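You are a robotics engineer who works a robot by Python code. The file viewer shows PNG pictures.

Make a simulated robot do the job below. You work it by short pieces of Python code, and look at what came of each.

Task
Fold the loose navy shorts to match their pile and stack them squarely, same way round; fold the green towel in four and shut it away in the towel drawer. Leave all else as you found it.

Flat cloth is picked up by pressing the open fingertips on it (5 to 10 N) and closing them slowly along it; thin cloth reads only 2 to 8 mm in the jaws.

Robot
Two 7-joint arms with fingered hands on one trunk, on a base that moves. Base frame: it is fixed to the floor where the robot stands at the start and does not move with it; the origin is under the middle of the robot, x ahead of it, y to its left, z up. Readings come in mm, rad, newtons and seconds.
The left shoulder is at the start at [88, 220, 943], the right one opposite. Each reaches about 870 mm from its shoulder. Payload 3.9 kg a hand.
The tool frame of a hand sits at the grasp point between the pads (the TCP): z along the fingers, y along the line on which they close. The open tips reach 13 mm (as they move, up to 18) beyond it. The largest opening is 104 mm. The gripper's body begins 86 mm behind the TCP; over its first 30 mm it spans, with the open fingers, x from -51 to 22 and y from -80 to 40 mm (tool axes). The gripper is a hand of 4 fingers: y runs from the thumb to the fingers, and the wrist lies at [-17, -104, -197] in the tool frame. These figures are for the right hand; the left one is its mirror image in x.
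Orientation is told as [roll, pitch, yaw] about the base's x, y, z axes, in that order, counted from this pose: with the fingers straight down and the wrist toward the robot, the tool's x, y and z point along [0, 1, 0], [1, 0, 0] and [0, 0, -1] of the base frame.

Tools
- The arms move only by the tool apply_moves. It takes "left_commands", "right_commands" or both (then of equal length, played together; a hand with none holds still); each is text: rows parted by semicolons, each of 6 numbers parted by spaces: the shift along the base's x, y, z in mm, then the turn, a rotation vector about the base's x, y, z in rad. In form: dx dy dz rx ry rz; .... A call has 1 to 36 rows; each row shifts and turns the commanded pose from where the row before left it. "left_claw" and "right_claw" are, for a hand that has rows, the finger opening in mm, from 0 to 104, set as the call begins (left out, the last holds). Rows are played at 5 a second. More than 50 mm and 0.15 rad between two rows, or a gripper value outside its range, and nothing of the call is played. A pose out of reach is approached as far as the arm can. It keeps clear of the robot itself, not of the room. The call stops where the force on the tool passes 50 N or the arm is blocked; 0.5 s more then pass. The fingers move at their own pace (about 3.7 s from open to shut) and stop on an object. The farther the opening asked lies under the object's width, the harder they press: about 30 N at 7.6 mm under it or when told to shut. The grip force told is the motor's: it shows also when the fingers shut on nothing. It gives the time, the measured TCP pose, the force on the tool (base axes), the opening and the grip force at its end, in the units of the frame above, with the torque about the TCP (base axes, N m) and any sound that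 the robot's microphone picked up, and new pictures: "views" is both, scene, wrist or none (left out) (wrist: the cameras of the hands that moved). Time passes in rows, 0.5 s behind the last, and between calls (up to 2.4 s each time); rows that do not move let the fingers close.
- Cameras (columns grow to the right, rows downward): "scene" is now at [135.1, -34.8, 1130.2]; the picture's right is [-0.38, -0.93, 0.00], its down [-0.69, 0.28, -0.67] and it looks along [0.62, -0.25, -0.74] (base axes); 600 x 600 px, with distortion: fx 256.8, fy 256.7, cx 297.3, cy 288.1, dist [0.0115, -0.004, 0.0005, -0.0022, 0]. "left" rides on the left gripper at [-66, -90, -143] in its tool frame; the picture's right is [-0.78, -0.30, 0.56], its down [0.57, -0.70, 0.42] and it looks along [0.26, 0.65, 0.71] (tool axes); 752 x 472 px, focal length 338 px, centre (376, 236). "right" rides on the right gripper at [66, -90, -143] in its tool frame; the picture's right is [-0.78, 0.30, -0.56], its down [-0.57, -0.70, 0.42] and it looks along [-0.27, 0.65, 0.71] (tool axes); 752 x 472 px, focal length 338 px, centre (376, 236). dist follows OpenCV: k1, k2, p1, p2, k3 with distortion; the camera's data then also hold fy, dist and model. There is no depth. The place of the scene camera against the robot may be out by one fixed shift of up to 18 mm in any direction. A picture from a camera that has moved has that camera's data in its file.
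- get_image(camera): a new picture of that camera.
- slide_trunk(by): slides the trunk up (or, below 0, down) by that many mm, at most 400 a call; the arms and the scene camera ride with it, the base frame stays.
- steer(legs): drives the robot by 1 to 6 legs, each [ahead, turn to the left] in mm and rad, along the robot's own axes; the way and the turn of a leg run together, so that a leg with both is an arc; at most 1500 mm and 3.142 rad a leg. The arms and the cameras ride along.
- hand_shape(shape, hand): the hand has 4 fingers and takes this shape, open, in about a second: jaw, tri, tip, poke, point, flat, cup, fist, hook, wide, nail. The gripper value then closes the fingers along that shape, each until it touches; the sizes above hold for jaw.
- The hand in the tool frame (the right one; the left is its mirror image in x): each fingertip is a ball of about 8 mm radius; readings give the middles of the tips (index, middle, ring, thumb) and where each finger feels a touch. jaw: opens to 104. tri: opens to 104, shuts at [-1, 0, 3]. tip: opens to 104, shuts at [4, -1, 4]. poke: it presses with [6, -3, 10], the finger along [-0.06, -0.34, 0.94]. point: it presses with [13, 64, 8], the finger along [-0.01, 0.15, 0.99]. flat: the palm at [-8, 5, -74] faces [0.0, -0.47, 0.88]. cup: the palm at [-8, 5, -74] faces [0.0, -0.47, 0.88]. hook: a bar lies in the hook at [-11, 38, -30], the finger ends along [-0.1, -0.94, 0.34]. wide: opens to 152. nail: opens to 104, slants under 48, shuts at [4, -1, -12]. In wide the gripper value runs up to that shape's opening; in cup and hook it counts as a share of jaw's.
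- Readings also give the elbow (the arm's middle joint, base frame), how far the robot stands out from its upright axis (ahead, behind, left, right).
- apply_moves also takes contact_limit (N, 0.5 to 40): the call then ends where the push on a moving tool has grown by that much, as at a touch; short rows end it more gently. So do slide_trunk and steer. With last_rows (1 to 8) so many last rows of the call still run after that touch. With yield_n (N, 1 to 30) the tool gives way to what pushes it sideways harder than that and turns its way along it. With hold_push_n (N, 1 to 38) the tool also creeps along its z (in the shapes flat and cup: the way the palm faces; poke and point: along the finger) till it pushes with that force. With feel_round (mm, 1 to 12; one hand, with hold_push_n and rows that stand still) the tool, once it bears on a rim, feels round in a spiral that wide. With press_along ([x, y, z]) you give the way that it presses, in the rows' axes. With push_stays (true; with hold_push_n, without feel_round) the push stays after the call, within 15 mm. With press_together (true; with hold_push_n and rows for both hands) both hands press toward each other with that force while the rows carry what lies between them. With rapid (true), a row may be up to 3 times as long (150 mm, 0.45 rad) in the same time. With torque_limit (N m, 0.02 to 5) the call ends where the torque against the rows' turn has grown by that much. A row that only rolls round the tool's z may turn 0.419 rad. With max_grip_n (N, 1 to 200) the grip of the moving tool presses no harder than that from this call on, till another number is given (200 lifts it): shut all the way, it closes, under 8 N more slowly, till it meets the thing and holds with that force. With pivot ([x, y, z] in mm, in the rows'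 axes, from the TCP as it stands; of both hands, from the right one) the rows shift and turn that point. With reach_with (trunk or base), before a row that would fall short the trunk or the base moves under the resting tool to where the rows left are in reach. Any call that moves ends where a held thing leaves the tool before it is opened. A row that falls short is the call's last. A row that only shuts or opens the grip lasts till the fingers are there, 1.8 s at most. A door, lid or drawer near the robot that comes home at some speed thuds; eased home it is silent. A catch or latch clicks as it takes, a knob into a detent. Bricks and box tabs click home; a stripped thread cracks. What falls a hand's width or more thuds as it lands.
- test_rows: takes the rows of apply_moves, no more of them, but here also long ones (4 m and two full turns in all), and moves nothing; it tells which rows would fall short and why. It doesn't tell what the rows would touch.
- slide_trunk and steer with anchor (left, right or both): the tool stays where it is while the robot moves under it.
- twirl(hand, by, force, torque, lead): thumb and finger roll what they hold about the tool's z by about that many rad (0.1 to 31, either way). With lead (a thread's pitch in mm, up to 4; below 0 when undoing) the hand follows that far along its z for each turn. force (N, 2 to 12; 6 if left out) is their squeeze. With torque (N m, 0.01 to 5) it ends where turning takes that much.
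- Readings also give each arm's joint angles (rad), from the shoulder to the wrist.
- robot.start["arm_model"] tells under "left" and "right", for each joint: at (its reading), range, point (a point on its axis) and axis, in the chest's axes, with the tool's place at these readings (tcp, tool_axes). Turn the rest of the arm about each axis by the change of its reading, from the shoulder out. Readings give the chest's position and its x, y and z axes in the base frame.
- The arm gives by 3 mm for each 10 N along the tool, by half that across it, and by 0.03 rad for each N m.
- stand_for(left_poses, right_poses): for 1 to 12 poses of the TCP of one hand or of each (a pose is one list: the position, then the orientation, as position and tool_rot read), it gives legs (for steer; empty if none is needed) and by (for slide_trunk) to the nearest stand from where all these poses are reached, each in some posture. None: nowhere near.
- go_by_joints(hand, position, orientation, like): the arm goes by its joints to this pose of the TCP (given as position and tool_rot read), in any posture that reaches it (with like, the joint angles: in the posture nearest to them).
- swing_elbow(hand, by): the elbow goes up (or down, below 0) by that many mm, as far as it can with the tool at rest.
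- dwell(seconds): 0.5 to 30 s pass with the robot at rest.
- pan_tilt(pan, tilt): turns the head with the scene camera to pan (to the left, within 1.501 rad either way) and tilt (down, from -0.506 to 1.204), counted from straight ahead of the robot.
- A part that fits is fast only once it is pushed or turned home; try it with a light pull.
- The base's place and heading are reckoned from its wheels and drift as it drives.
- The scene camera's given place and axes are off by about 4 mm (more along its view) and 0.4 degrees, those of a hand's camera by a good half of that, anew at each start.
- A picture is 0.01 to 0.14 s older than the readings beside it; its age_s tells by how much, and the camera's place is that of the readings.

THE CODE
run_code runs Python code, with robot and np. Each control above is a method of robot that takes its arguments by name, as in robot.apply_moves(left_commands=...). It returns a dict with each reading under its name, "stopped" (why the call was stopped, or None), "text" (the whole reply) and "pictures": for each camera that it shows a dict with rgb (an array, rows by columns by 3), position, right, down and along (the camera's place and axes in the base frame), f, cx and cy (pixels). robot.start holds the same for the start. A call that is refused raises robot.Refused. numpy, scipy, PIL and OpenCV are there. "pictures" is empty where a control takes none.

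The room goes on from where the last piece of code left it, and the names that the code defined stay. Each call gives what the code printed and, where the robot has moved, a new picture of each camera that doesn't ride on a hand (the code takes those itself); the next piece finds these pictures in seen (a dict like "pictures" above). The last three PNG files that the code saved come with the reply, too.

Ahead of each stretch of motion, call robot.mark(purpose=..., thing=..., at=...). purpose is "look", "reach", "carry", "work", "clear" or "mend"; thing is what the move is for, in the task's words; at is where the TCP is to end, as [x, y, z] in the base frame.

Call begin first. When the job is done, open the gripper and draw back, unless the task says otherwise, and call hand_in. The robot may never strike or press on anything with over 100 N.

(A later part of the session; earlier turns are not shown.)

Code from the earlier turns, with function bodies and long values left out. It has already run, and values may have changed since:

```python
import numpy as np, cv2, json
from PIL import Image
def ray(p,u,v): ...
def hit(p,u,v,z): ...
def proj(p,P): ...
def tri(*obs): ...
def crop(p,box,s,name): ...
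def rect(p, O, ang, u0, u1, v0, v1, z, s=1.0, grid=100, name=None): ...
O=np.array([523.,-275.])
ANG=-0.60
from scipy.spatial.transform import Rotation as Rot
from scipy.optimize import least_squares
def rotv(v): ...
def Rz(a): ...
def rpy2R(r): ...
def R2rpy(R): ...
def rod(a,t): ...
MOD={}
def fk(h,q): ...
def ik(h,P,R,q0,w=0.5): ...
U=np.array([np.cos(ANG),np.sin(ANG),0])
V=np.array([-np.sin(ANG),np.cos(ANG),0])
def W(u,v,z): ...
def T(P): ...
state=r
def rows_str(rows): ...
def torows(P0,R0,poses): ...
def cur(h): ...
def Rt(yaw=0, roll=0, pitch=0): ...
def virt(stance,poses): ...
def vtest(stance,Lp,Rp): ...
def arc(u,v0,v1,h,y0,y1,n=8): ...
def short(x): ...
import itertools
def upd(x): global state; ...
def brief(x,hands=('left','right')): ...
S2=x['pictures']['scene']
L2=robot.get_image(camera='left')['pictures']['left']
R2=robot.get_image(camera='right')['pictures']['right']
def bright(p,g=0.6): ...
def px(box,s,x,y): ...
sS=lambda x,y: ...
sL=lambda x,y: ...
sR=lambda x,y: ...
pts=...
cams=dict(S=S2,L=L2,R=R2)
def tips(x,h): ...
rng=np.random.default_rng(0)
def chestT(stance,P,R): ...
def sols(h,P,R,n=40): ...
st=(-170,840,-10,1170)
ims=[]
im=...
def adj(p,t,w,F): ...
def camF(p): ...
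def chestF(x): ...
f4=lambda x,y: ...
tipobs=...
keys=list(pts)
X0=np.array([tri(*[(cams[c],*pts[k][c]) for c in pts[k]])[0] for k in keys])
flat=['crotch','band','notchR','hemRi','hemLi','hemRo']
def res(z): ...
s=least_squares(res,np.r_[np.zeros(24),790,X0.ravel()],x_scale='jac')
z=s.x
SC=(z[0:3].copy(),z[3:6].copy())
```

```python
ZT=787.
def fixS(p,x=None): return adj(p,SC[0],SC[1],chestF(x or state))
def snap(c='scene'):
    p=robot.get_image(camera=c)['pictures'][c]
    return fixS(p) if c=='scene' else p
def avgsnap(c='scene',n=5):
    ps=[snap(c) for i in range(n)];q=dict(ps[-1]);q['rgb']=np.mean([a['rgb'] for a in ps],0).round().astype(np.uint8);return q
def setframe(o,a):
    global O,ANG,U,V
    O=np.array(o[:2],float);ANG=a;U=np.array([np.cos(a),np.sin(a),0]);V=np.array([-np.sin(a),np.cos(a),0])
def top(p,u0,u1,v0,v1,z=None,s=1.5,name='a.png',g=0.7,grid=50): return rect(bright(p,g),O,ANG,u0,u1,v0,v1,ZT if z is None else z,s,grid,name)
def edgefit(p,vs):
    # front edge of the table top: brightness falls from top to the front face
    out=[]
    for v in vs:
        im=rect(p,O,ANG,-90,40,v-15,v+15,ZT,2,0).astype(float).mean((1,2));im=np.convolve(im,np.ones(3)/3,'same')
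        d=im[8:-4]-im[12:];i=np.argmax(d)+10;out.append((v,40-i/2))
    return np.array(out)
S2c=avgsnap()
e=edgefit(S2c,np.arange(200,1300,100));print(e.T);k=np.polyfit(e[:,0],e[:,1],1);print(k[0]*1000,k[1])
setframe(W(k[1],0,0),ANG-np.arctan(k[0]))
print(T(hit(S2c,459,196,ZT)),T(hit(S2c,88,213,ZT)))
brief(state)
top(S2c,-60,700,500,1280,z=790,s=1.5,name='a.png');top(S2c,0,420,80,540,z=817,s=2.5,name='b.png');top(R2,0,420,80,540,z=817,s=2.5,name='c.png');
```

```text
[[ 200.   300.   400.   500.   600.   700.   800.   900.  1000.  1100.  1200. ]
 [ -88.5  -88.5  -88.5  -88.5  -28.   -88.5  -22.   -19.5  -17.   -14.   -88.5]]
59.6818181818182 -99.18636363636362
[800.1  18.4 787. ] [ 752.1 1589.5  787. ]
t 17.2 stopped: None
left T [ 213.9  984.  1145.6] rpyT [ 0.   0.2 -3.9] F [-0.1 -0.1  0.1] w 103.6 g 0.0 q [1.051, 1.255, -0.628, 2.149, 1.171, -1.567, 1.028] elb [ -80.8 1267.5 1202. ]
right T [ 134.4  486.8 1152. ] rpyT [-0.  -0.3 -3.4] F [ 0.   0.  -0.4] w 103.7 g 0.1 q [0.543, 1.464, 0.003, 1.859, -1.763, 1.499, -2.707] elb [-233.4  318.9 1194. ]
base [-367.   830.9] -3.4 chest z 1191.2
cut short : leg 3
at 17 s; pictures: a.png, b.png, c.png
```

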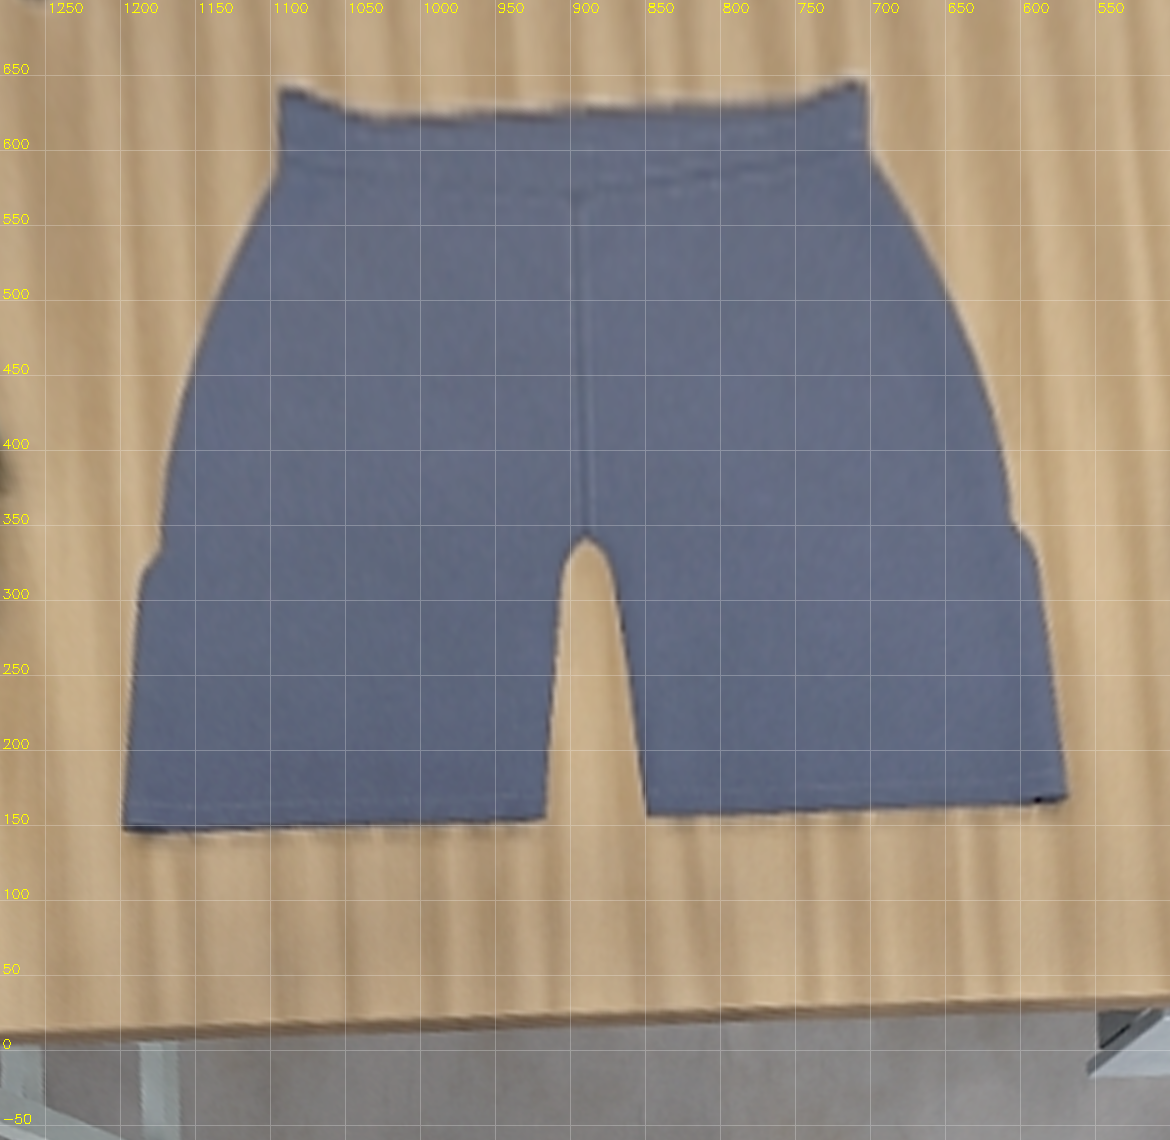

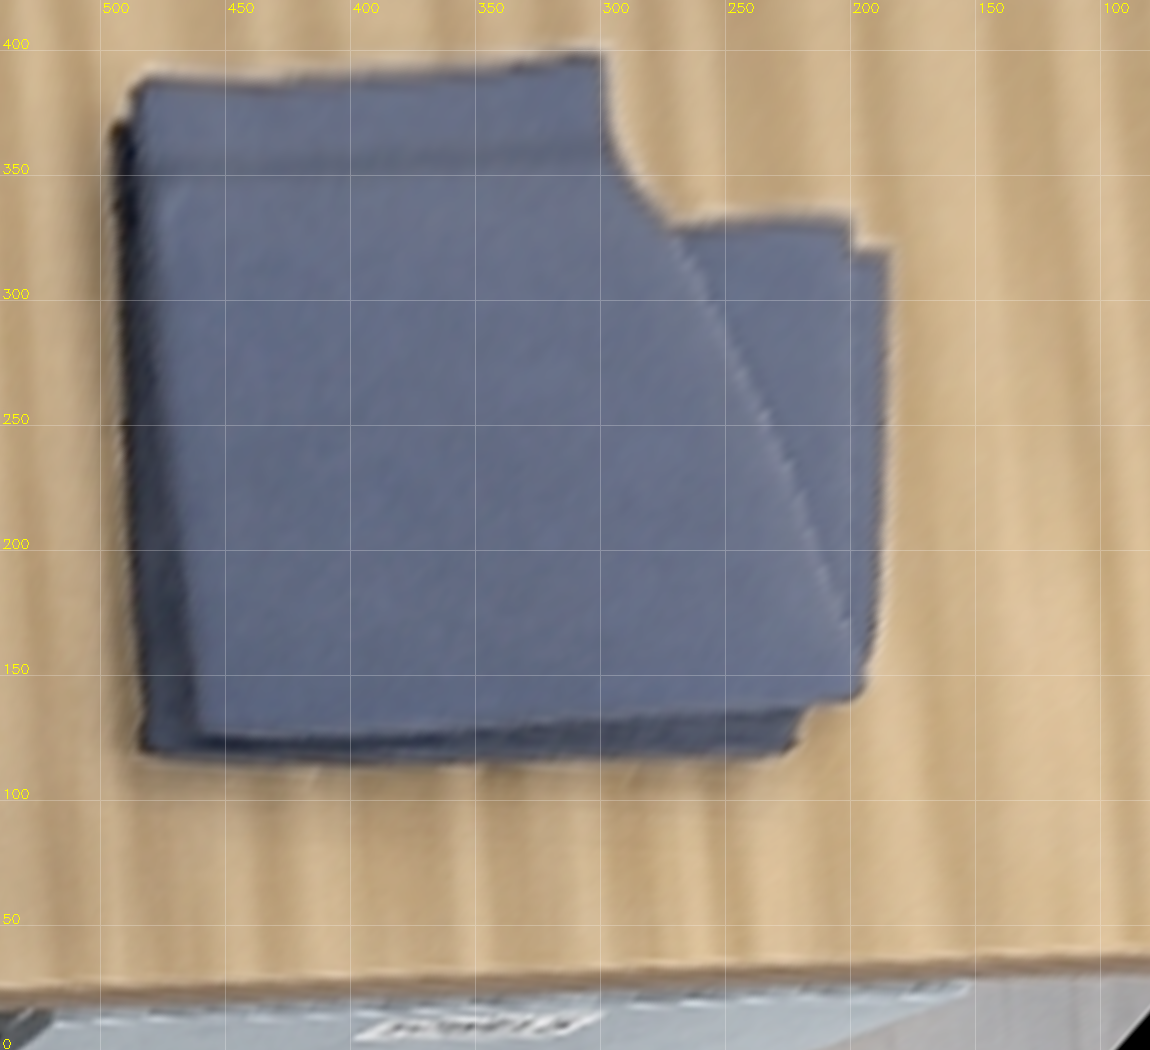

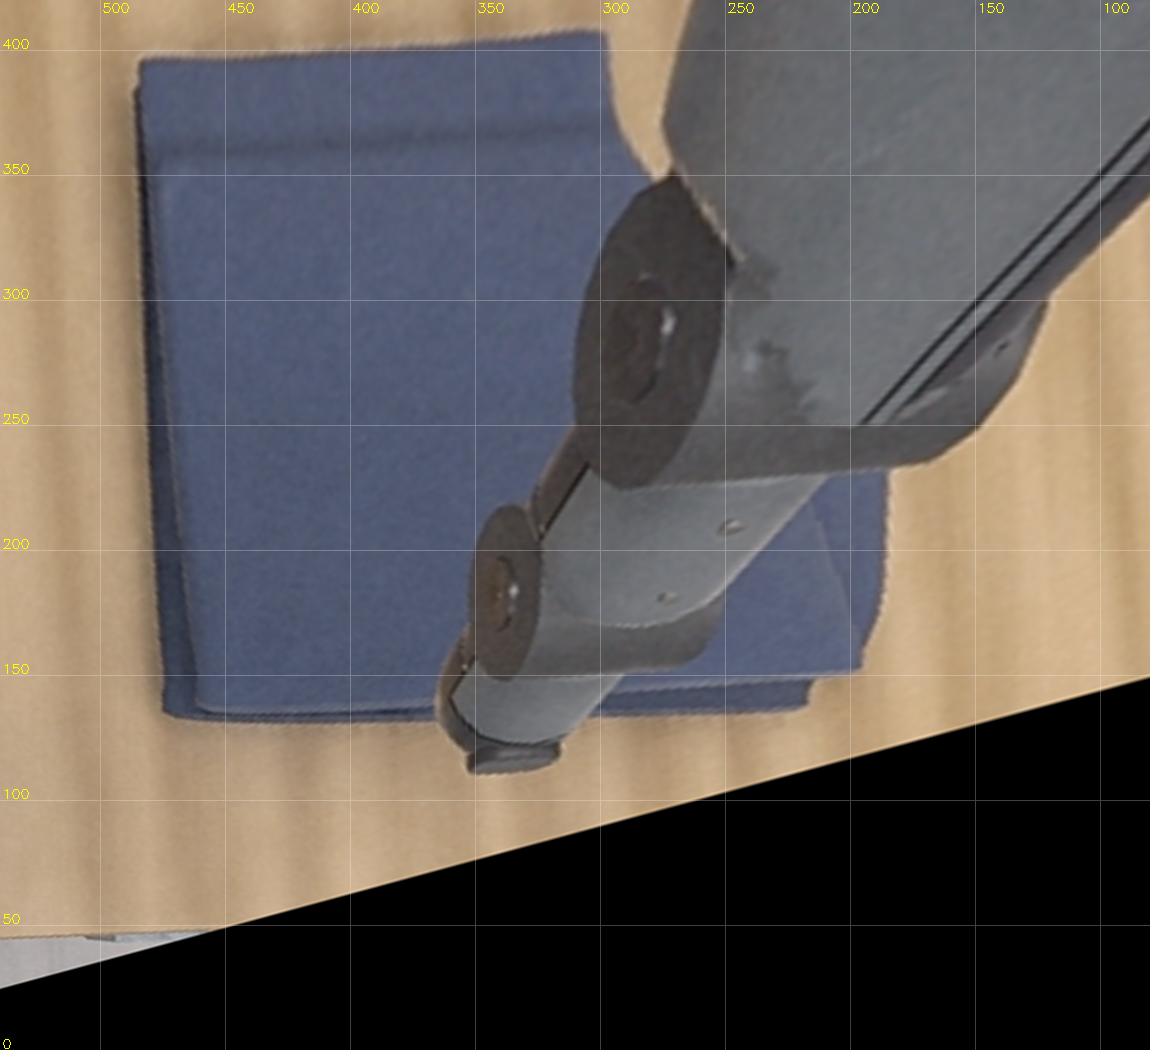

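```python
def edgefit(p,vs,u0=-45,u1=60):
    out=[]
    for v in vs:
        im=rect(p,O,ANG,u0,u1,v-15,v+15,ZT,2,0).astype(float).mean((1,2))
        d=im[:-6]-im[6:];i=np.argmax(d)+3;out.append((v,u1-i/2))
    return np.array(out)
def refit(p,vs,**k):
    e=edgefit(p,vs,**k);best=None
    for i,j in itertools.combinations(range(len(e)),2):
        kk=np.polyfit(e[[i,j],0],e[[i,j],1],1);m=np.abs(np.polyval(kk,e[:,0])-e[:,1])<2.5
        if best is None or m.sum()>best.sum(): best=m
    kk=np.polyfit(e[best,0],e[best,1],1);print('edge',e[:,1],best.sum(),'deg',np.degrees(kk[0]).round(2),'u0',kk[1].round(1));return kk
k=refit(S2c,np.arange(600,1300,70))
setframe(W(k[1],0,0),ANG-np.arctan(k[0]))
c=T(hit(S2c,459,196,ZT));print(c);setframe(W(0,c[1],0),ANG)
def TS(p,uv,z): return T(hit(p,*uv,z))
for nm,uv,z in(('hemLo',sS(86,698),790),('hemRo',sS(1282,598),790),('hemLi',sS(641,654),790),('hemRi',sS(772,645),790),('crotch',sS(705,394),790),('band',sS(704,173),790),('waistL',sS(448,126),798),('waistR',sS(952,105),797),('bandL',sS(441,165),792),('bandR',sS(962,141),792),('waistC',sS(703,129),790)):
    print(nm,TS(S2c,uv,z))
brief(state)
print(T(hit(S2c,88,213,ZT)))
```

```text
edge [35.  33.5 30.5 29.  26.  25.  22.  20.5 17.5 15. ] 10 deg -1.81 u0 54.2
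[746.   -5.2 787. ]
hemLo [ 130.3 1198.9  790. ]
hemRo [131.8 569.8 790. ]
hemLi [129.2 918.6 790. ]
hemRi [128.1 849.6 790. ]
crotch [316.1 884.4 790. ]
band [543.  884.2 790. ]
waistL [ 607.7 1076.   798. ]
waistR [603.1 691.1 797. ]
bandL [ 567.2 1077.5  792. ]
bandR [562.7 688.5 792. ]
waistC [598.6 884.8 790. ]
t 17.2 stopped: None
left T [ 190.6  983.6 1145.6] rpyT [ 0.   0.2 -5.7] F [-0.1 -0.1  0.1] w 103.6 g 0.0 q [1.051, 1.255, -0.628, 2.149, 1.171, -1.567, 1.028] elb [ -95.  1276.2 1202. ]
right T [  95.5  489.2 1152. ] rpyT [-0.  -0.3 -5.2] F [ 0.   0.  -0.4] w 103.7 g 0.1 q [0.543, 1.464, 0.003, 1.859, -1.763, 1.499, -2.707] elb [-277.4  332.9 1194. ]
base [-394.9  848.9] -5.2 chest z 1191.2
cut short : leg 3
[ 747.6 1571.9  787. ]
at 17 s; pictures: none, as the robot has not moved
```

```python
robot.mark(purpose="reach",thing="loose navy shorts",at=W(430,930,1145).tolist())
upd(robot.pan_tilt(pan=0.15,tilt=1.08))
x=upd(robot.steer(legs=[[100,np.radians(21)],[132,np.radians(-28)]]))
brief(x)
S3=avgsnap()
k=refit(S3,np.arange(600,1300,70),u0=-30,u1=40)
top(S3,-60,700,500,1280,z=790,s=1.5,name='a.png');
```

```text
t 21.8 stopped: None
left T [ 427.9  924.9 1145.7] rpyT [  0.    0.2 -12.7] F [-0.3 -0.2  0.2] w 103.7 g 0.1 q [1.051, 1.255, -0.627, 2.149, 1.169, -1.567, 1.03] elb [ 180.  1249.7 1201.9]
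right T [ 274.4  446.2 1152.7] rpyT [  0.   -0.3 -12.1] F [0.3 0.2 0.2] w 103.7 g 0.2 q [0.546, 1.466, 0.0, 1.859, -1.763, 1.497, -2.707] elb [-115.1  335.6 1194.2]
base [-169.3  862.2] -12.4 chest z 1191.2
edge [-3.5 -2.5 -3.  -2.5 -2.5 -2.   4.5 19.5 36.5 38.5] 6 deg 0.19 u0 -5.2
at 22 s; pictures: scene, a.png
```

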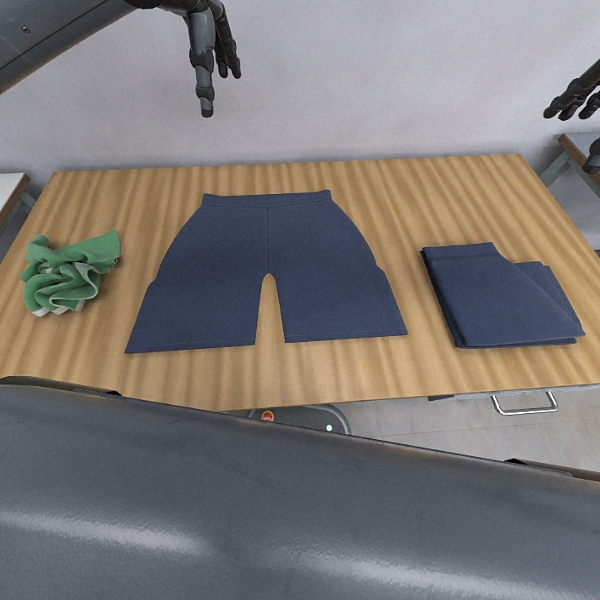

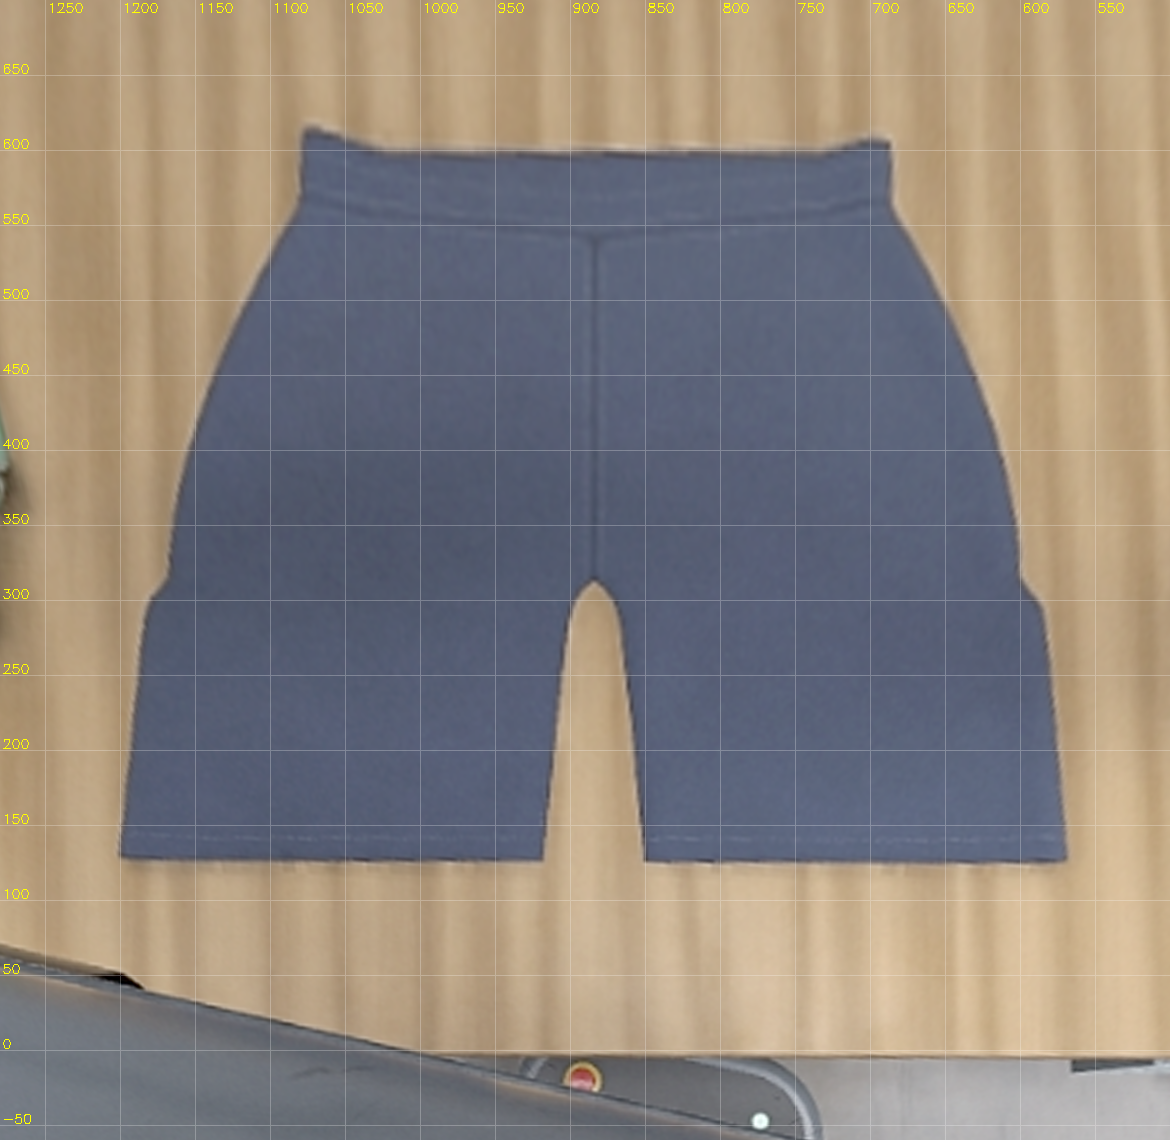

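```python
def curT(h):
    P,R=cur(h);return T(P),Rz(-ANG)@R
def interp(P0,R0,poses,step=40,rstep=0.12):
    out=[]
    for P,R in poses:
        P=np.array(P,float);rv=Rot.from_matrix(R@R0.T).as_rotvec()
        n=max(1,int(np.ceil(max(np.linalg.norm(P-P0)/step,np.linalg.norm(rv)/rstep)-1e-6)))
        for i in range(1,n+1): out.append((P0+(P-P0)*i/n,rotv(rv*i/n)@R0))
        P0,R0=P,R
    return out
def sync(Lp,Rp,step=40,rstep=0.12):
    # waypoints of both hands, each leg split into the same number of rows
    st={h:curT(h) for h in('left','right')};out={'left':[],'right':[]}
    hs={h:w for h,w in(('left',Lp),('right',Rp)) if w}
    for i in range(len(next(iter(hs.values())))):
        n=max(len(interp(*st[h],[w[i]],step,rstep)) for h,w in hs.items())
        for h,w in hs.items():
            P0,R0=st[h];P,R=w[i];P=np.array(P,float);rv=Rot.from_matrix(R@R0.T).as_rotvec()
            out[h]+=[(P0+(P-P0)*j/n,rotv(rv*j/n)@R0) for j in range(1,n+1)];st[h]=(P,R)
    return out['left'],out['right']
def kwrows(Lp,Rp):
    kw={}
    for h,w in(('left',Lp),('right',Rp)):
        if w: kw[h+'_commands']=rows_str(torows(*cur(h),[(W(*P),Rz(ANG)@R) for P,R in w]))
    return kw
def test(Lp=None,Rp=None):
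    x=robot.test_rows(**kwrows(Lp,Rp));print('test:',short(x) or 'ok');return x
def move(Lp=None,Rp=None,step=40,rstep=0.12,show=True,**kw):
    a,b=sync(Lp,Rp,step,rstep)
    x=upd(robot.apply_moves(**kwrows(a,b),**kw))
    if show: brief(x,[h for h,w in(('left',Lp),('right',Rp)) if w])
    return x
def toChest(P,R,dz=0):
    F=chestF(state);return F.T@(W(*P)-np.array(state['chest position'])-[0,0,dz]),F.T@Rz(ANG)@R
def follow(h,poses,q0,dz=0,verbose=True):
    q=np.array(q0,float)
    for P,R in poses:
        q,e=ik(h,*toChest(P,R,dz),q,w=2.0)
        if verbose: print(np.array(P),np.array2string(q,precision=2),'e%.1f'%e,T(chestF(state)@fk(h,q)[2][3]+state['chest position'])+[0,0,dz])
    return q
def foldpath(P0,P1,h,Rf,n=10):
    P0=np.array(P0,float);P1=np.array(P1,float);out=[]
    for t in np.linspace(0,1,n+1)[1:]:
        s=0.35*t+0.65*(1-np.cos(np.pi*t))/2
        out.append((P0+(P1-P0)*s+[0,0,h*np.sin(np.pi*t)],Rf(t)))
    return out
LP=[([562,1050,860],Rt(-60)),([562,1050,805],Rt(-60))]+foldpath([572,1033,800],[572,750,810],105,lambda t:Rt(-60,20*t,-10*t))
RP=[([160,1155,860],Rt(90)),([160,1155,805],Rt(90))]+foldpath([160,1133,800],[160,645,812],185,lambda t:Rt(90,30*t))
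print(Rt(90,30)[:,2],Rt(0,0,-10)[:,2])
test(LP,None)
follow('left',LP,state['left_joint angles'])
for q0 in([1.5,-0.2,-1.7,1.3,1.29,-0.55,0.24],[1.3,-0.2,-1.5,1.0,-1.5,0.67,2.7]):
    print();follow('right',RP,q0)
```

```text
[ 0.   0.5 -0.9] [ 0.2  0.  -1. ]
test: ok
[ 562 1050  860] [ 0.72  0.91 -0.53  1.2   1.5  -1.1  -0.72] e0.1 [ 178.1 1212.7 1081.1]
[ 562 1050  805] [ 0.7   0.83 -0.56  1.07  1.49 -1.03 -0.82] e0.0 [ 180.  1194.8 1063.7]
[ 572.  1018.6  833. ] [ 0.76  0.82 -0.6   1.14  1.41 -1.04 -0.7 ] e0.0 [ 188.8 1187.5 1071.2]
[572.  995.6 863. ] [ 0.78  0.84 -0.62  1.24  1.34 -1.06 -0.57] e0.0 [ 191.9 1188.9 1078.5]
[572.  965.4 887.3] [ 0.82  0.83 -0.66  1.31  1.26 -1.09 -0.46] e0.0 [ 199.2 1181.1 1084.5]
[572.  929.8 903.5] [ 0.88  0.79 -0.7   1.33  1.18 -1.11 -0.36] e0.0 [ 208.8 1164.9 1088.5]
[572.  891.5 910. ] [ 0.93  0.72 -0.75  1.32  1.09 -1.12 -0.27] e0.0 [ 218.7 1141.7 1090.6]
[572.  853.2 906.2] [ 0.99  0.64 -0.81  1.27  1.02 -1.12 -0.21] e0.0 [ 226.6 1113.5 1091. ]
[572.  817.6 892.6] [ 1.03  0.54 -0.87  1.18  0.94 -1.1  -0.16] e0.0 [ 231.  1082.2 1089.8]
[572.  787.4 870.4] [ 1.07  0.43 -0.94  1.06  0.89 -1.05 -0.13] e0.0 [ 231.2 1049.3 1087.4]
[572.  764.4 841.9] [ 1.1   0.32 -1.    0.9   0.84 -0.99 -0.11] e0.0 [ 227.  1015.6 1084.5]
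[572. 750. 810.] [ 1.13  0.2  -1.06  0.71  0.83 -0.9  -0.12] e0.0 [ 218.1  979.9 1082.6]

[ 160 1155  860] [ 1.56 -0.15 -1.63  1.5   1.26 -0.6   0.3 ] e0.0 [ 145.5  715.6 1162.2]
[ 160 1155  805] [ 1.47 -0.21 -1.74  1.38  1.22 -0.53  0.28] e0.0 [ 135.1  725.9 1132.7]
[ 160.  1108.2  857.8] [ 1.49  0.04 -1.67  1.7   1.11 -0.55  0.38] e0.0 [ 156.2  658.4 1155.2]
[ 160.  1068.6  910.3] [ 1.52  0.25 -1.61  1.93  1.11 -0.56  0.39] e0.0 [ 160.3  602.9 1180.9]
[ 160.  1016.4  952.5] [ 1.53  0.49 -1.57  2.14  1.16 -0.53  0.35] e0.0 [ 148.9  539.5 1206.7]
[160.  955.1 980.3] [ 1.53  0.76 -1.54  2.33  1.31 -0.47  0.2 ] e0.0 [ 117.3  473.8 1230.9]
[160. 889. 991.] [ 1.45  1.02 -1.46  2.45  1.6  -0.46 -0.14] e0.0 [  64.9  412.4 1234.5]
[160.  822.9 983.6] [ 1.35  1.26 -1.39  2.48  2.03 -0.48 -0.63] e0.2 [   5.5  371.8 1238.3]
[160.  761.6 958.8] [ 1.13  1.42 -1.26  2.42  2.32 -0.6  -1.06] e0.0 [ -47.   349.1 1221.7]
[160.  709.4 919.2] [ 0.94  1.47 -1.2   2.29  2.51 -0.72 -1.4 ] e0.0 [ -75.1  341.5 1206.2]
[160.  669.8 868.6] [ 0.79  1.44 -1.18  2.11  2.6  -0.82 -1.66] e0.0 [ -82.7  340.6 1180.2]
[160. 645. 812.] [ 0.67  1.33 -1.18  1.89  2.64 -0.92 -1.85] e0.0 [ -78.7  346.1 1142.7]

[ 160 1155  860] [ 1.42 -0.19 -1.5   1.1  -1.56  0.71  2.82] e0.0 [ 136.6  718.3 1128.5]
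[ 160 1155  805] [ 1.31 -0.25 -1.57  0.98 -1.56  0.65  2.72] e0.0 [ 122.   726.4 1096.8]
[ 160.  1108.2  857.8] [ 1.37  0.01 -1.52  1.33 -1.6   0.65  2.85] e0.0 [ 148.6  661.2 1125.4]
[ 160.  1068.6  910.3] [ 1.4   0.21 -1.46  1.56 -1.59  0.66  2.89] e0.0 [ 155.6  606.7 1148.4]
[ 160.  1016.4  952.5] [ 1.37  0.43 -1.39  1.77 -1.53  0.68  2.85] e0.0 [ 145.8  543.  1160.7]
[160.  955.1 980.3] [ 1.28  0.67 -1.31  1.95 -1.44  0.69  2.72] e0.0 [ 114.6  475.5 1159.2]
[160. 889. 991.] [ 1.12  0.91 -1.21  2.07 -1.3   0.73  2.48] e0.0 [  60.9  415.1 1146.8]
[160.  822.9 983.6] [ 0.89  1.11 -1.09  2.13 -1.13  0.77  2.18] e0.0 [  -6.1  372.9 1133.8]
[160.  761.6 958.8] [ 0.65  1.25 -0.98  2.11 -0.96  0.83  1.85] e0.0 [ -66.6  352.5 1126.5]
[160.  709.4 919.2] [ 0.45  1.3  -0.91  2.02 -0.82  0.91  1.56] e0.0 [-105.5  347.7 1117.5]
[160.  669.8 868.6] [ 0.33  1.26 -0.9   1.86 -0.75  1.    1.33] e0.0 [-122.8  352.3 1097.8]
[160. 645. 812.] [ 0.28  1.16 -0.93  1.66 -0.71  1.09  1.14] e0.0 [-124.8  364.4 1068. ]
at 22 s; pictures: scene
```

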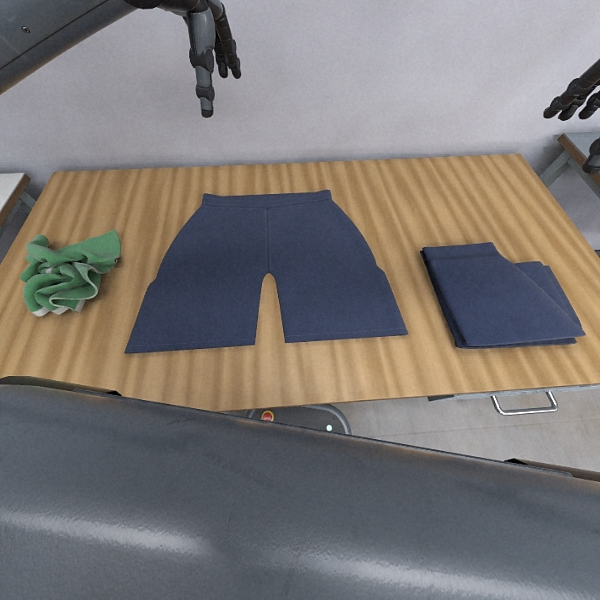

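```python
def goj(h,P,R,like=None):
    kw=dict(like=list(like)) if like is not None else {}
    x=upd(robot.go_by_joints(hand=h,position=W(*P).tolist(),orientation=R2rpy(Rz(ANG)@R).tolist(),**kw));brief(x,[h]);return x
robot.mark(purpose="reach",thing="loose navy shorts, hem and waist corners",at=W(160,1155,800).tolist())
q=follow('right',[([165,1090,930],Rt(90))],[1.56,0.0,-1.6,1.7,1.26,-0.6,0.3])
goj('right',[165,1090,930],Rt(90),q)
LP=[([562,1050,835],Rt(-60))];RP=[([160,1156,835],Rt(90))]
x=test(LP+[([562,1050,805],Rt(-60))]+foldpath([572,1033,800],[572,750,810],105,lambda t:Rt(-60,20*t,-10*t)),
       RP+[([160,1155,805],Rt(90))]+foldpath([160,1133,800],[160,645,812],175,lambda t:Rt(90,30*t)))
```

```text
[ 165 1090  930] [ 1.62  0.15 -1.54  1.83  1.31 -0.68  0.33] e0.0 [ 162.7  642.4 1205.6]
t 27.5 stopped: None
right T [ 165.  1090.2  929.5] rpyT [ 0.1  0.  90.1] F [-0.   0.2  0. ] w 103.7 g 0.1 q [1.595, 0.141, -1.518, 1.824, 1.293, -0.71, 0.312] elb [ 162.9  640.3 1196.9]
base [-169.3  862.2] -12.4 chest z 1190.4
test: ok
at 27 s; pictures: scene
```

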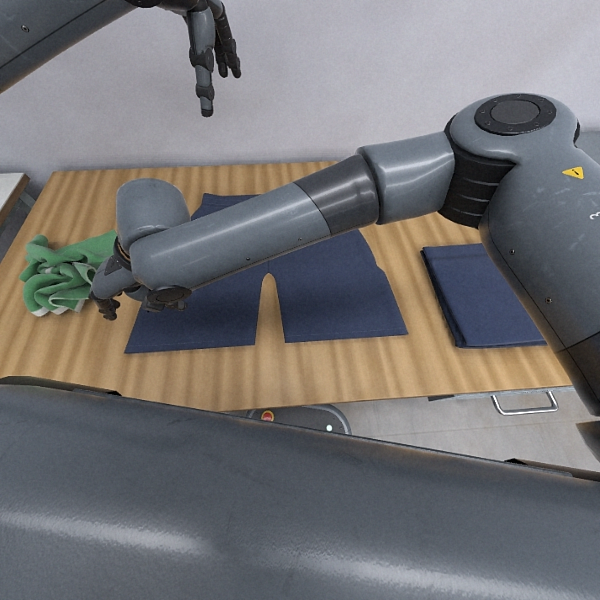

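```python
x=move([([562,1050,830],Rt(-60))],[([160,1156,830],Rt(90))],step=30,left_claw=45,right_claw=45)
print(x['left_fingertips'],x['right_fingertips'])
def overlay(h,p,z=790,name=None,extra=None):
    im=bright(p,0.6)['rgb'].copy()
    for t in tips(state,h):
        a=proj(p,t)[0];b=proj(p,[t[0],t[1],z])[0]
        cv2.line(im,tuple(int(round(c)) for c in a),tuple(int(round(c)) for c in b),(255,0,0),1);cv2.circle(im,tuple(int(round(c)) for c in b),3,(255,255,0),-1)
    if name: Image.fromarray(im).resize((1128,708),Image.LANCZOS).save(name)
    return im
Lp=avgsnap('left',3);Rp=avgsnap('right',3)
overlay('left',Lp,name='l.png');overlay('right',Rp,name='r.png')
for h in('left','right'): print([T(t) for t in tips(state,h)])
a=top(Lp,480,680,930,1130,z=790,s=3,name=None);b=top(Rp,80,280,1050,1250,z=790,s=3,name=None);Image.fromarray(np.hstack([a,b])).save('a.png')
```

```text
t 30.7 stopped: None
left T [ 561.9 1050.8  830.1] rpyT [  0.1   0.2 -60. ] F [-0.2 -0.1  0.1] w 44.9 g 0.1 q [0.763, 0.944, -0.702, 1.143, 1.613, -0.99, -0.768] elb [ 184.1 1211.8 1091.1]
right T [ 160.3 1156.   830.5] rpyT [-0.3  0.  90. ] F [-0.1  0.6 -0.1] w 44.2 g 0.0 q [1.47, -0.183, -1.665, 1.435, 1.204, -0.6, 0.269] elb [ 138.7  717.8 1136.1]
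base [-169.3  862.2] -12.4 chest z 1191.2
left joints allow a turn about the tool's z of : [0.349, -1.745]
right joints allow a turn about the tool's z of : [0.698, -0.175]
[[-9.3, 30.5, 4.0], [10.8, 30.4, 4.5], [32.6, 29.8, -0.2], [0.5, -31.4, 2.8]] [[9.3, 30.1, 4.0], [-11.6, 30.0, 3.7], [-31.9, 31.1, 1.2], [-0.7, -30.6, 2.2]]
[array([ 569.1, 1019.8,  826. ]), array([ 586.4, 1029.9,  825.5]), array([ 605. , 1041.3,  830.2]), array([ 546.6, 1078.3,  827.4])]
[array([ 151. , 1186.1,  826.5]), array([ 171.9, 1186. ,  826.9]), array([ 192.2, 1187.2,  829.5]), array([ 161. , 1125.4,  828.3])]
at 31 s; pictures: scene, l.png, r.png, a.png
```

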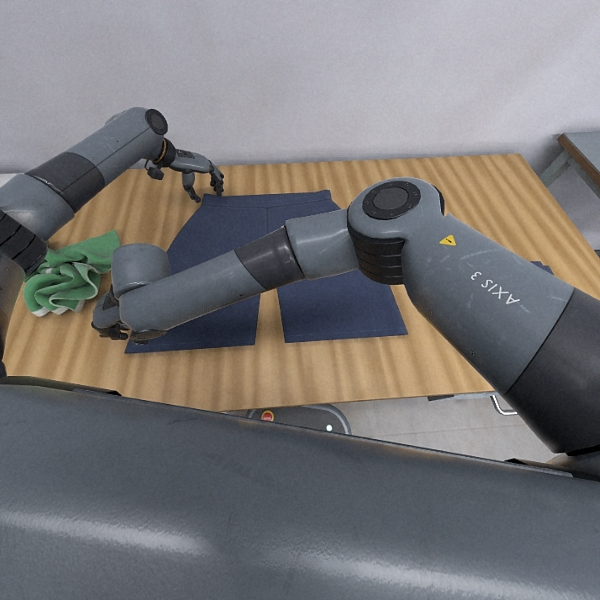

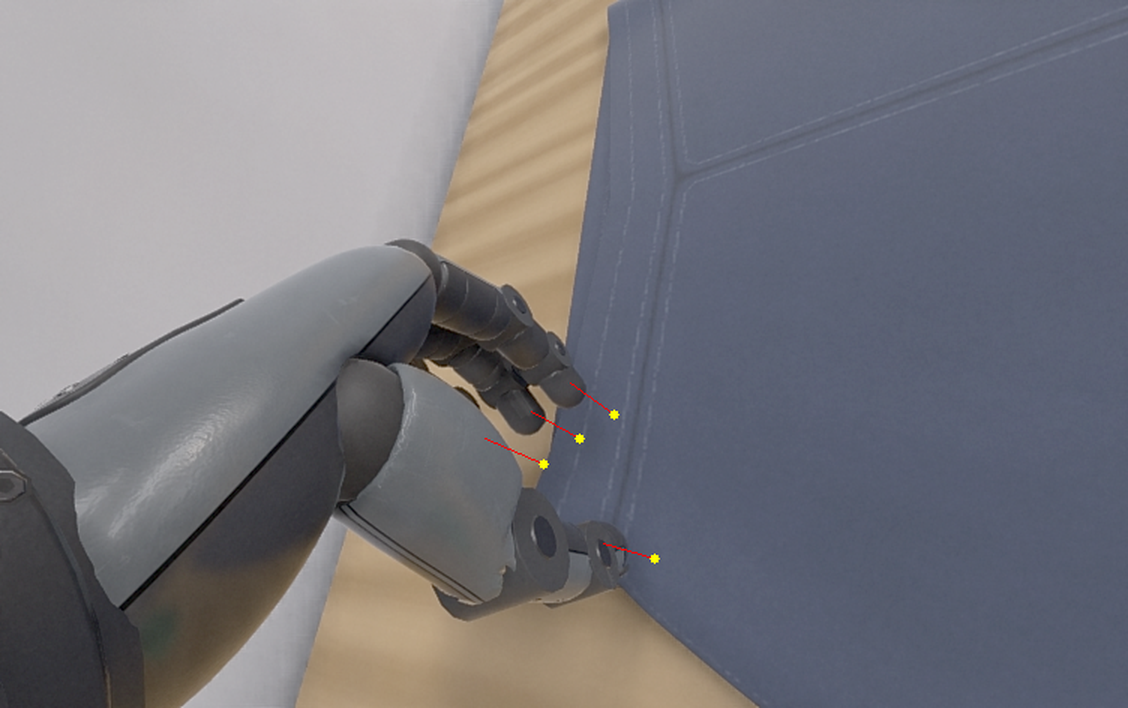

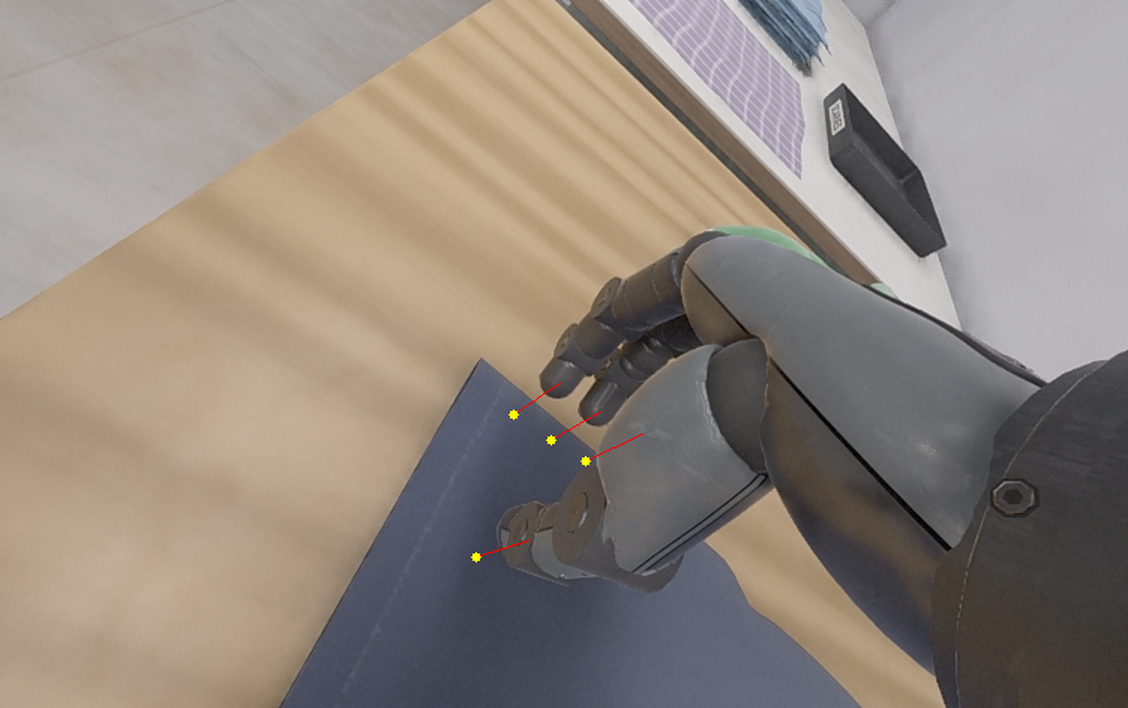

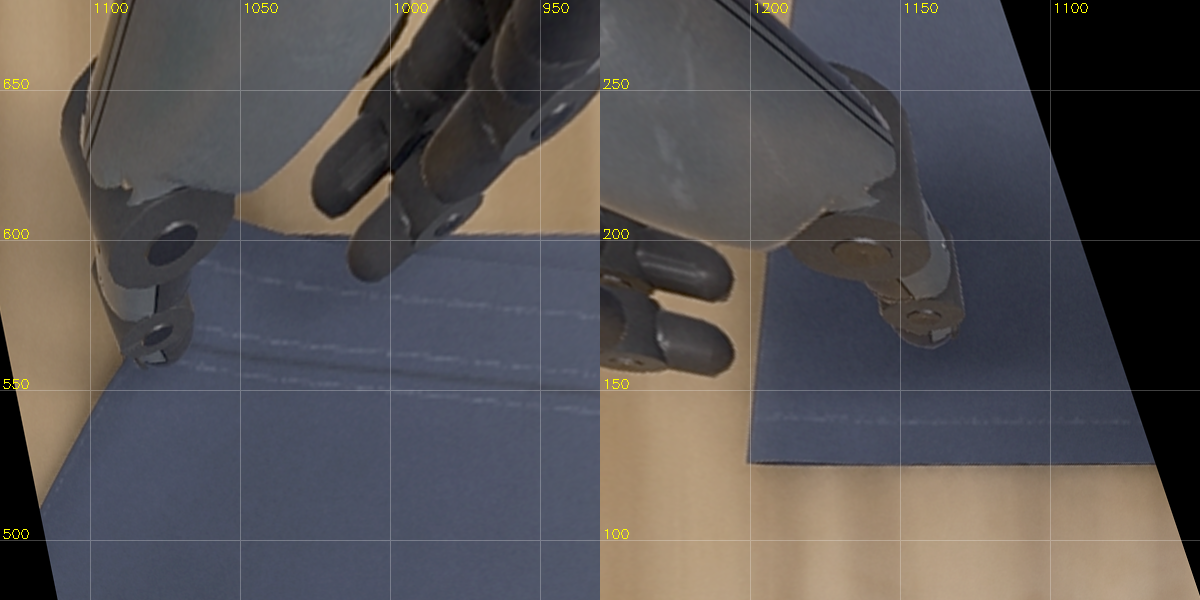

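```python
def rel(L=None,R=None,show=True,**kw):
    # rows given as table-frame shifts (and optional rotation vectors)
    k={}
    for h,w in(('left',L),('right',R)):
        if w is not None:
            k[h+'_commands']=rows_str([np.r_[Rz(ANG)@np.array(a[:3],float),Rz(ANG)@np.array(a[3:6] if len(a)>3 else [0,0,0],float)] for a in w])
    x=upd(robot.apply_moves(**k,**kw))
    if show: brief(x,[h for h,w in(('left',L),('right',R)) if w is not None])
    return x
Z=[0,0,0]
robot.mark(purpose="reach",thing="loose navy shorts, hem and waist corners",at=W(160,1156,800).tolist())
rel([[0,0,-14],[0,0,-9]],[[0,0,-14],[0,0,-9]])
x=rel([Z]*6,[Z]*6,hold_push_n=7)
print(x['text'])
def wr(hs=('left','right'),g=0.6):
    out={}
    for h in hs:
        p=avgsnap(h,2);out[h]=p;Image.fromarray(bright(p,g)['rgb']).resize((1128,708),Image.LANCZOS).save(h[0]+'.png')
    return out
w=wr()
```

```text
t 31.5 stopped: None
left T [ 561.3 1051.   806.1] rpyT [ -0.    0.3 -60. ] F [ 0.2 -0.2  0.1] w 44.9 g 0.1 q [0.752, 0.902, -0.707, 1.087, 1.611, -0.965, -0.812] elb [ 184.1 1203.1 1082. ]
right T [ 160.9 1155.7  806.5] rpyT [-0.3  0.1 90. ] F [0.1 0.4 0. ] w 44.2 g 0.0 q [1.384, -0.209, -1.681, 1.381, 1.162, -0.606, 0.227] elb [ 131.1  719.7 1112.9]
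base [-169.3  862.2] -12.4 chest z 1191.4
left joints allow a turn about the tool's z of : [0.349, -1.745]
right joints allow a turn about the tool's z of : [0.698, -0.175]
t 33.2 stopped: None
left T [ 562.2 1050.1  795.8] rpyT [  0.2  -0.2 -60. ] F [-0.9  0.5  6.7] w 43.8 g 0.1 q [0.752, 0.874, -0.703, 1.044, 1.613, -0.953, -0.845] elb [ 185.4 1198.  1077.1]
right T [ 160.2 1156.1  795. ] rpyT [-0.4  0.  90. ] F [1.8 0.2 7.3] w 44.7 g 0.0 q [1.361, -0.227, -1.702, 1.347, 1.155, -0.586, 0.216] elb [ 126.9  722.  1106. ]
base [-169.3  862.2] -12.4 chest z 1191.7
left_mean force : [-0.16, 0.08, 2.43]
right_mean force : [0.76, -0.03, 2.32]
left joints allow a turn about the tool's z of : [0.349, -1.745]
right joints allow a turn about the tool's z of : [0.524, 0.0]
time: 33.2
left_position: [1552.9, 262.9, 795.8]
left_tool_rot: [0.003, -0.003, -1.675]
left_contact_force: [-0.4, 0.9, 6.7]
left_mean force: [-0.16, 0.08, 2.43]
left_moment: [-0.16, 0.0, 0.01]
left_grip_width: 43.8
left_grasp_force: 0.1
left_shape: jaw
left_fingertips: [[-9.1, 29.3, 4.0], [11.1, 29.8, 4.7], [32.6, 29.8, -0.2], [-0.5, -32.0, 2.6]]
left_joint angles: [0.752, 0.874, -0.703, 1.044, 1.613, -0.953, -0.845]
left_elbow: [1334.9, 604.0, 1077.1]
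right_position: [1289.9, 584.9, 795.0]
right_tool_rot: [-0.007, 0.0, 0.943]
right_contact_force: [1.6, -0.9, 7.3]
right_mean force: [0.76, -0.03, 2.32]
right_moment: [-0.01, 0.04, -0.03]
right_grip_width: 44.7
right_grasp_force: 0.0
right_shape: jaw
right_fingertips: [[9.3, 30.1, 4.0], [-11.6, 30.0, 3.7], [-31.9, 31.1, 1.2], [-0.7, -30.6, 2.2]]
right_joint angles: [1.361, -0.227, -1.702, 1.347, 1.155, -0.586, 0.216]
right_elbow: [1007.9, 253.3, 1106.0]
left joints allow a turn about the tool's z of: [0.349, -1.745]
right joints allow a turn about the tool's z of: [0.524, 0.0]
trunk travel left (down, up): [-644.0, 296.0]
robot x, y, heading: [850.6, 540.7, -0.844]
stands out: [750.0, 240.0, 480.0, 300.0]
chest position: [848.3, 539.3, 1191.7]
chest axes: [[0.6634, -0.7483, 0.0011], [0.7483, 0.6634, 0.0006], [-0.0011, 0.0004, 1.0]]
head pan, tilt: [0.148, 1.079]
at 33 s; pictures: scene, l.png, r.png
```

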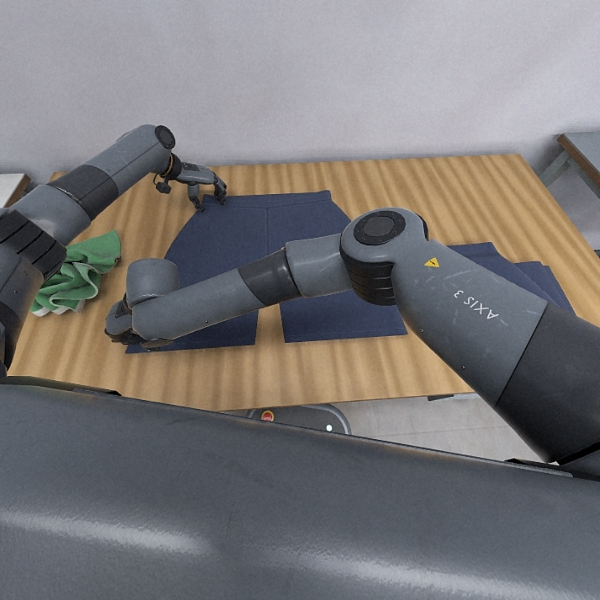

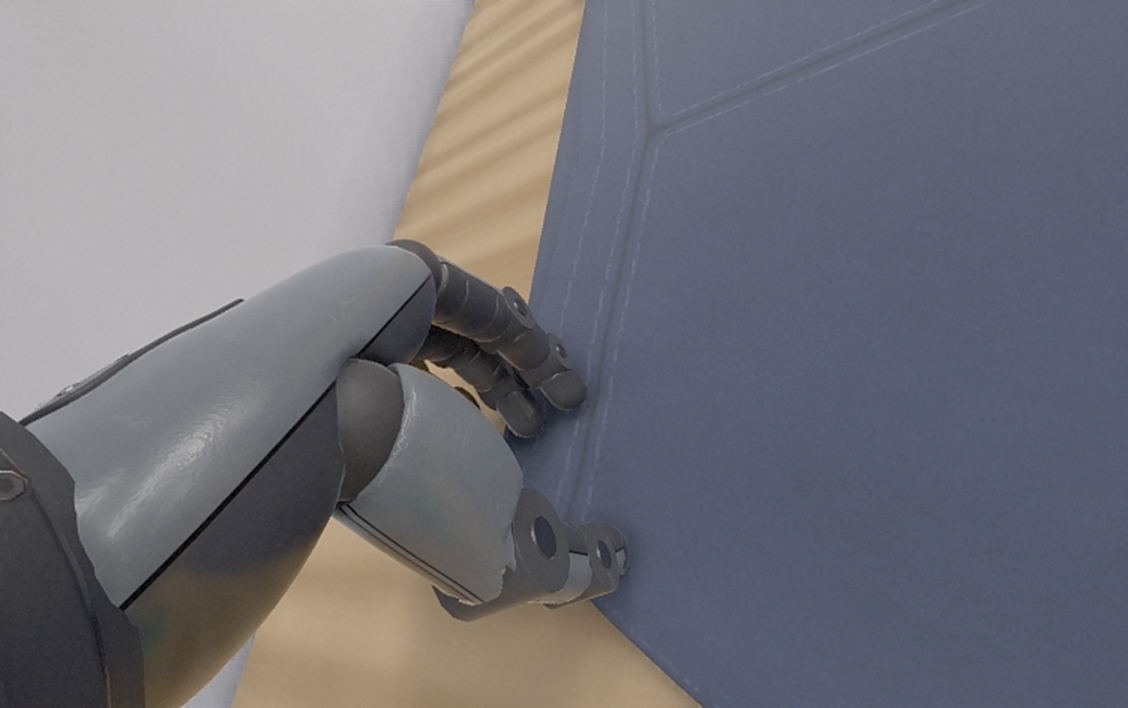

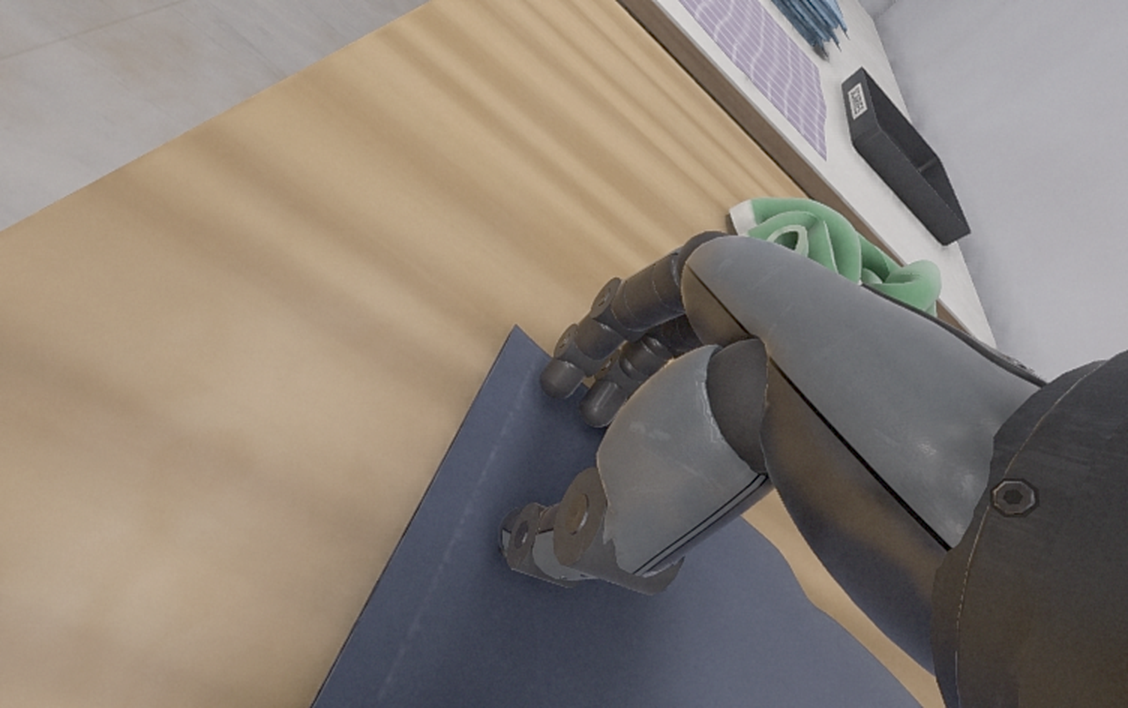

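```python
ZT=784.
robot.mark(purpose="work",thing="loose navy shorts, pinch up the corners",at=W(160,1136,796).tolist())
x=rel([[1.25,-2.17,0]]*8+[Z]*3,[[0,-2.5,0]]*8+[Z]*3,hold_push_n=7,left_claw=0,right_claw=0)
print(x['left_fingertips'],x['right_fingertips'])
w=wr()
```

```text
t 35.9 stopped: None
left T [ 571.6 1032.   794.5] rpyT [  0.2   0.  -60. ] F [-0.9 -0.4  4.8] w 0.0 g 30.1 q [0.799, 0.82, -0.719, 0.981, 1.59, -0.955, -0.841] elb [ 196.2 1180.  1076.9]
right T [ 159.8 1136.7  795. ] rpyT [-0.5 -0.1 90.1] F [1.  0.7 6.7] w 0.0 g 29.6 q [1.351, -0.154, -1.71, 1.438, 1.107, -0.586, 0.251] elb [ 134.   702.3 1105.9]
base [-169.3  862.2] -12.4 chest z 1191.6
left_mean force : [-1.19, 0.23, 4.92]
right_mean force : [0.71, -0.17, 6.59]
left joints allow a turn about the tool's z of : [0.175, -1.745]
right joints allow a turn about the tool's z of : [0.873, -0.349]
[[-7.2, 7.5, 2.4], [10.8, 3.7, 3.5], [30.0, 2.9, 1.3], [1.1, 2.4, -1.2]] [[7.0, 1.4, 4.3], [-10.5, 4.1, 4.2], [-28.8, -0.6, -0.5], [-2.9, -11.7, 2.8]]
at 36 s; pictures: scene, l.png, r.png
```

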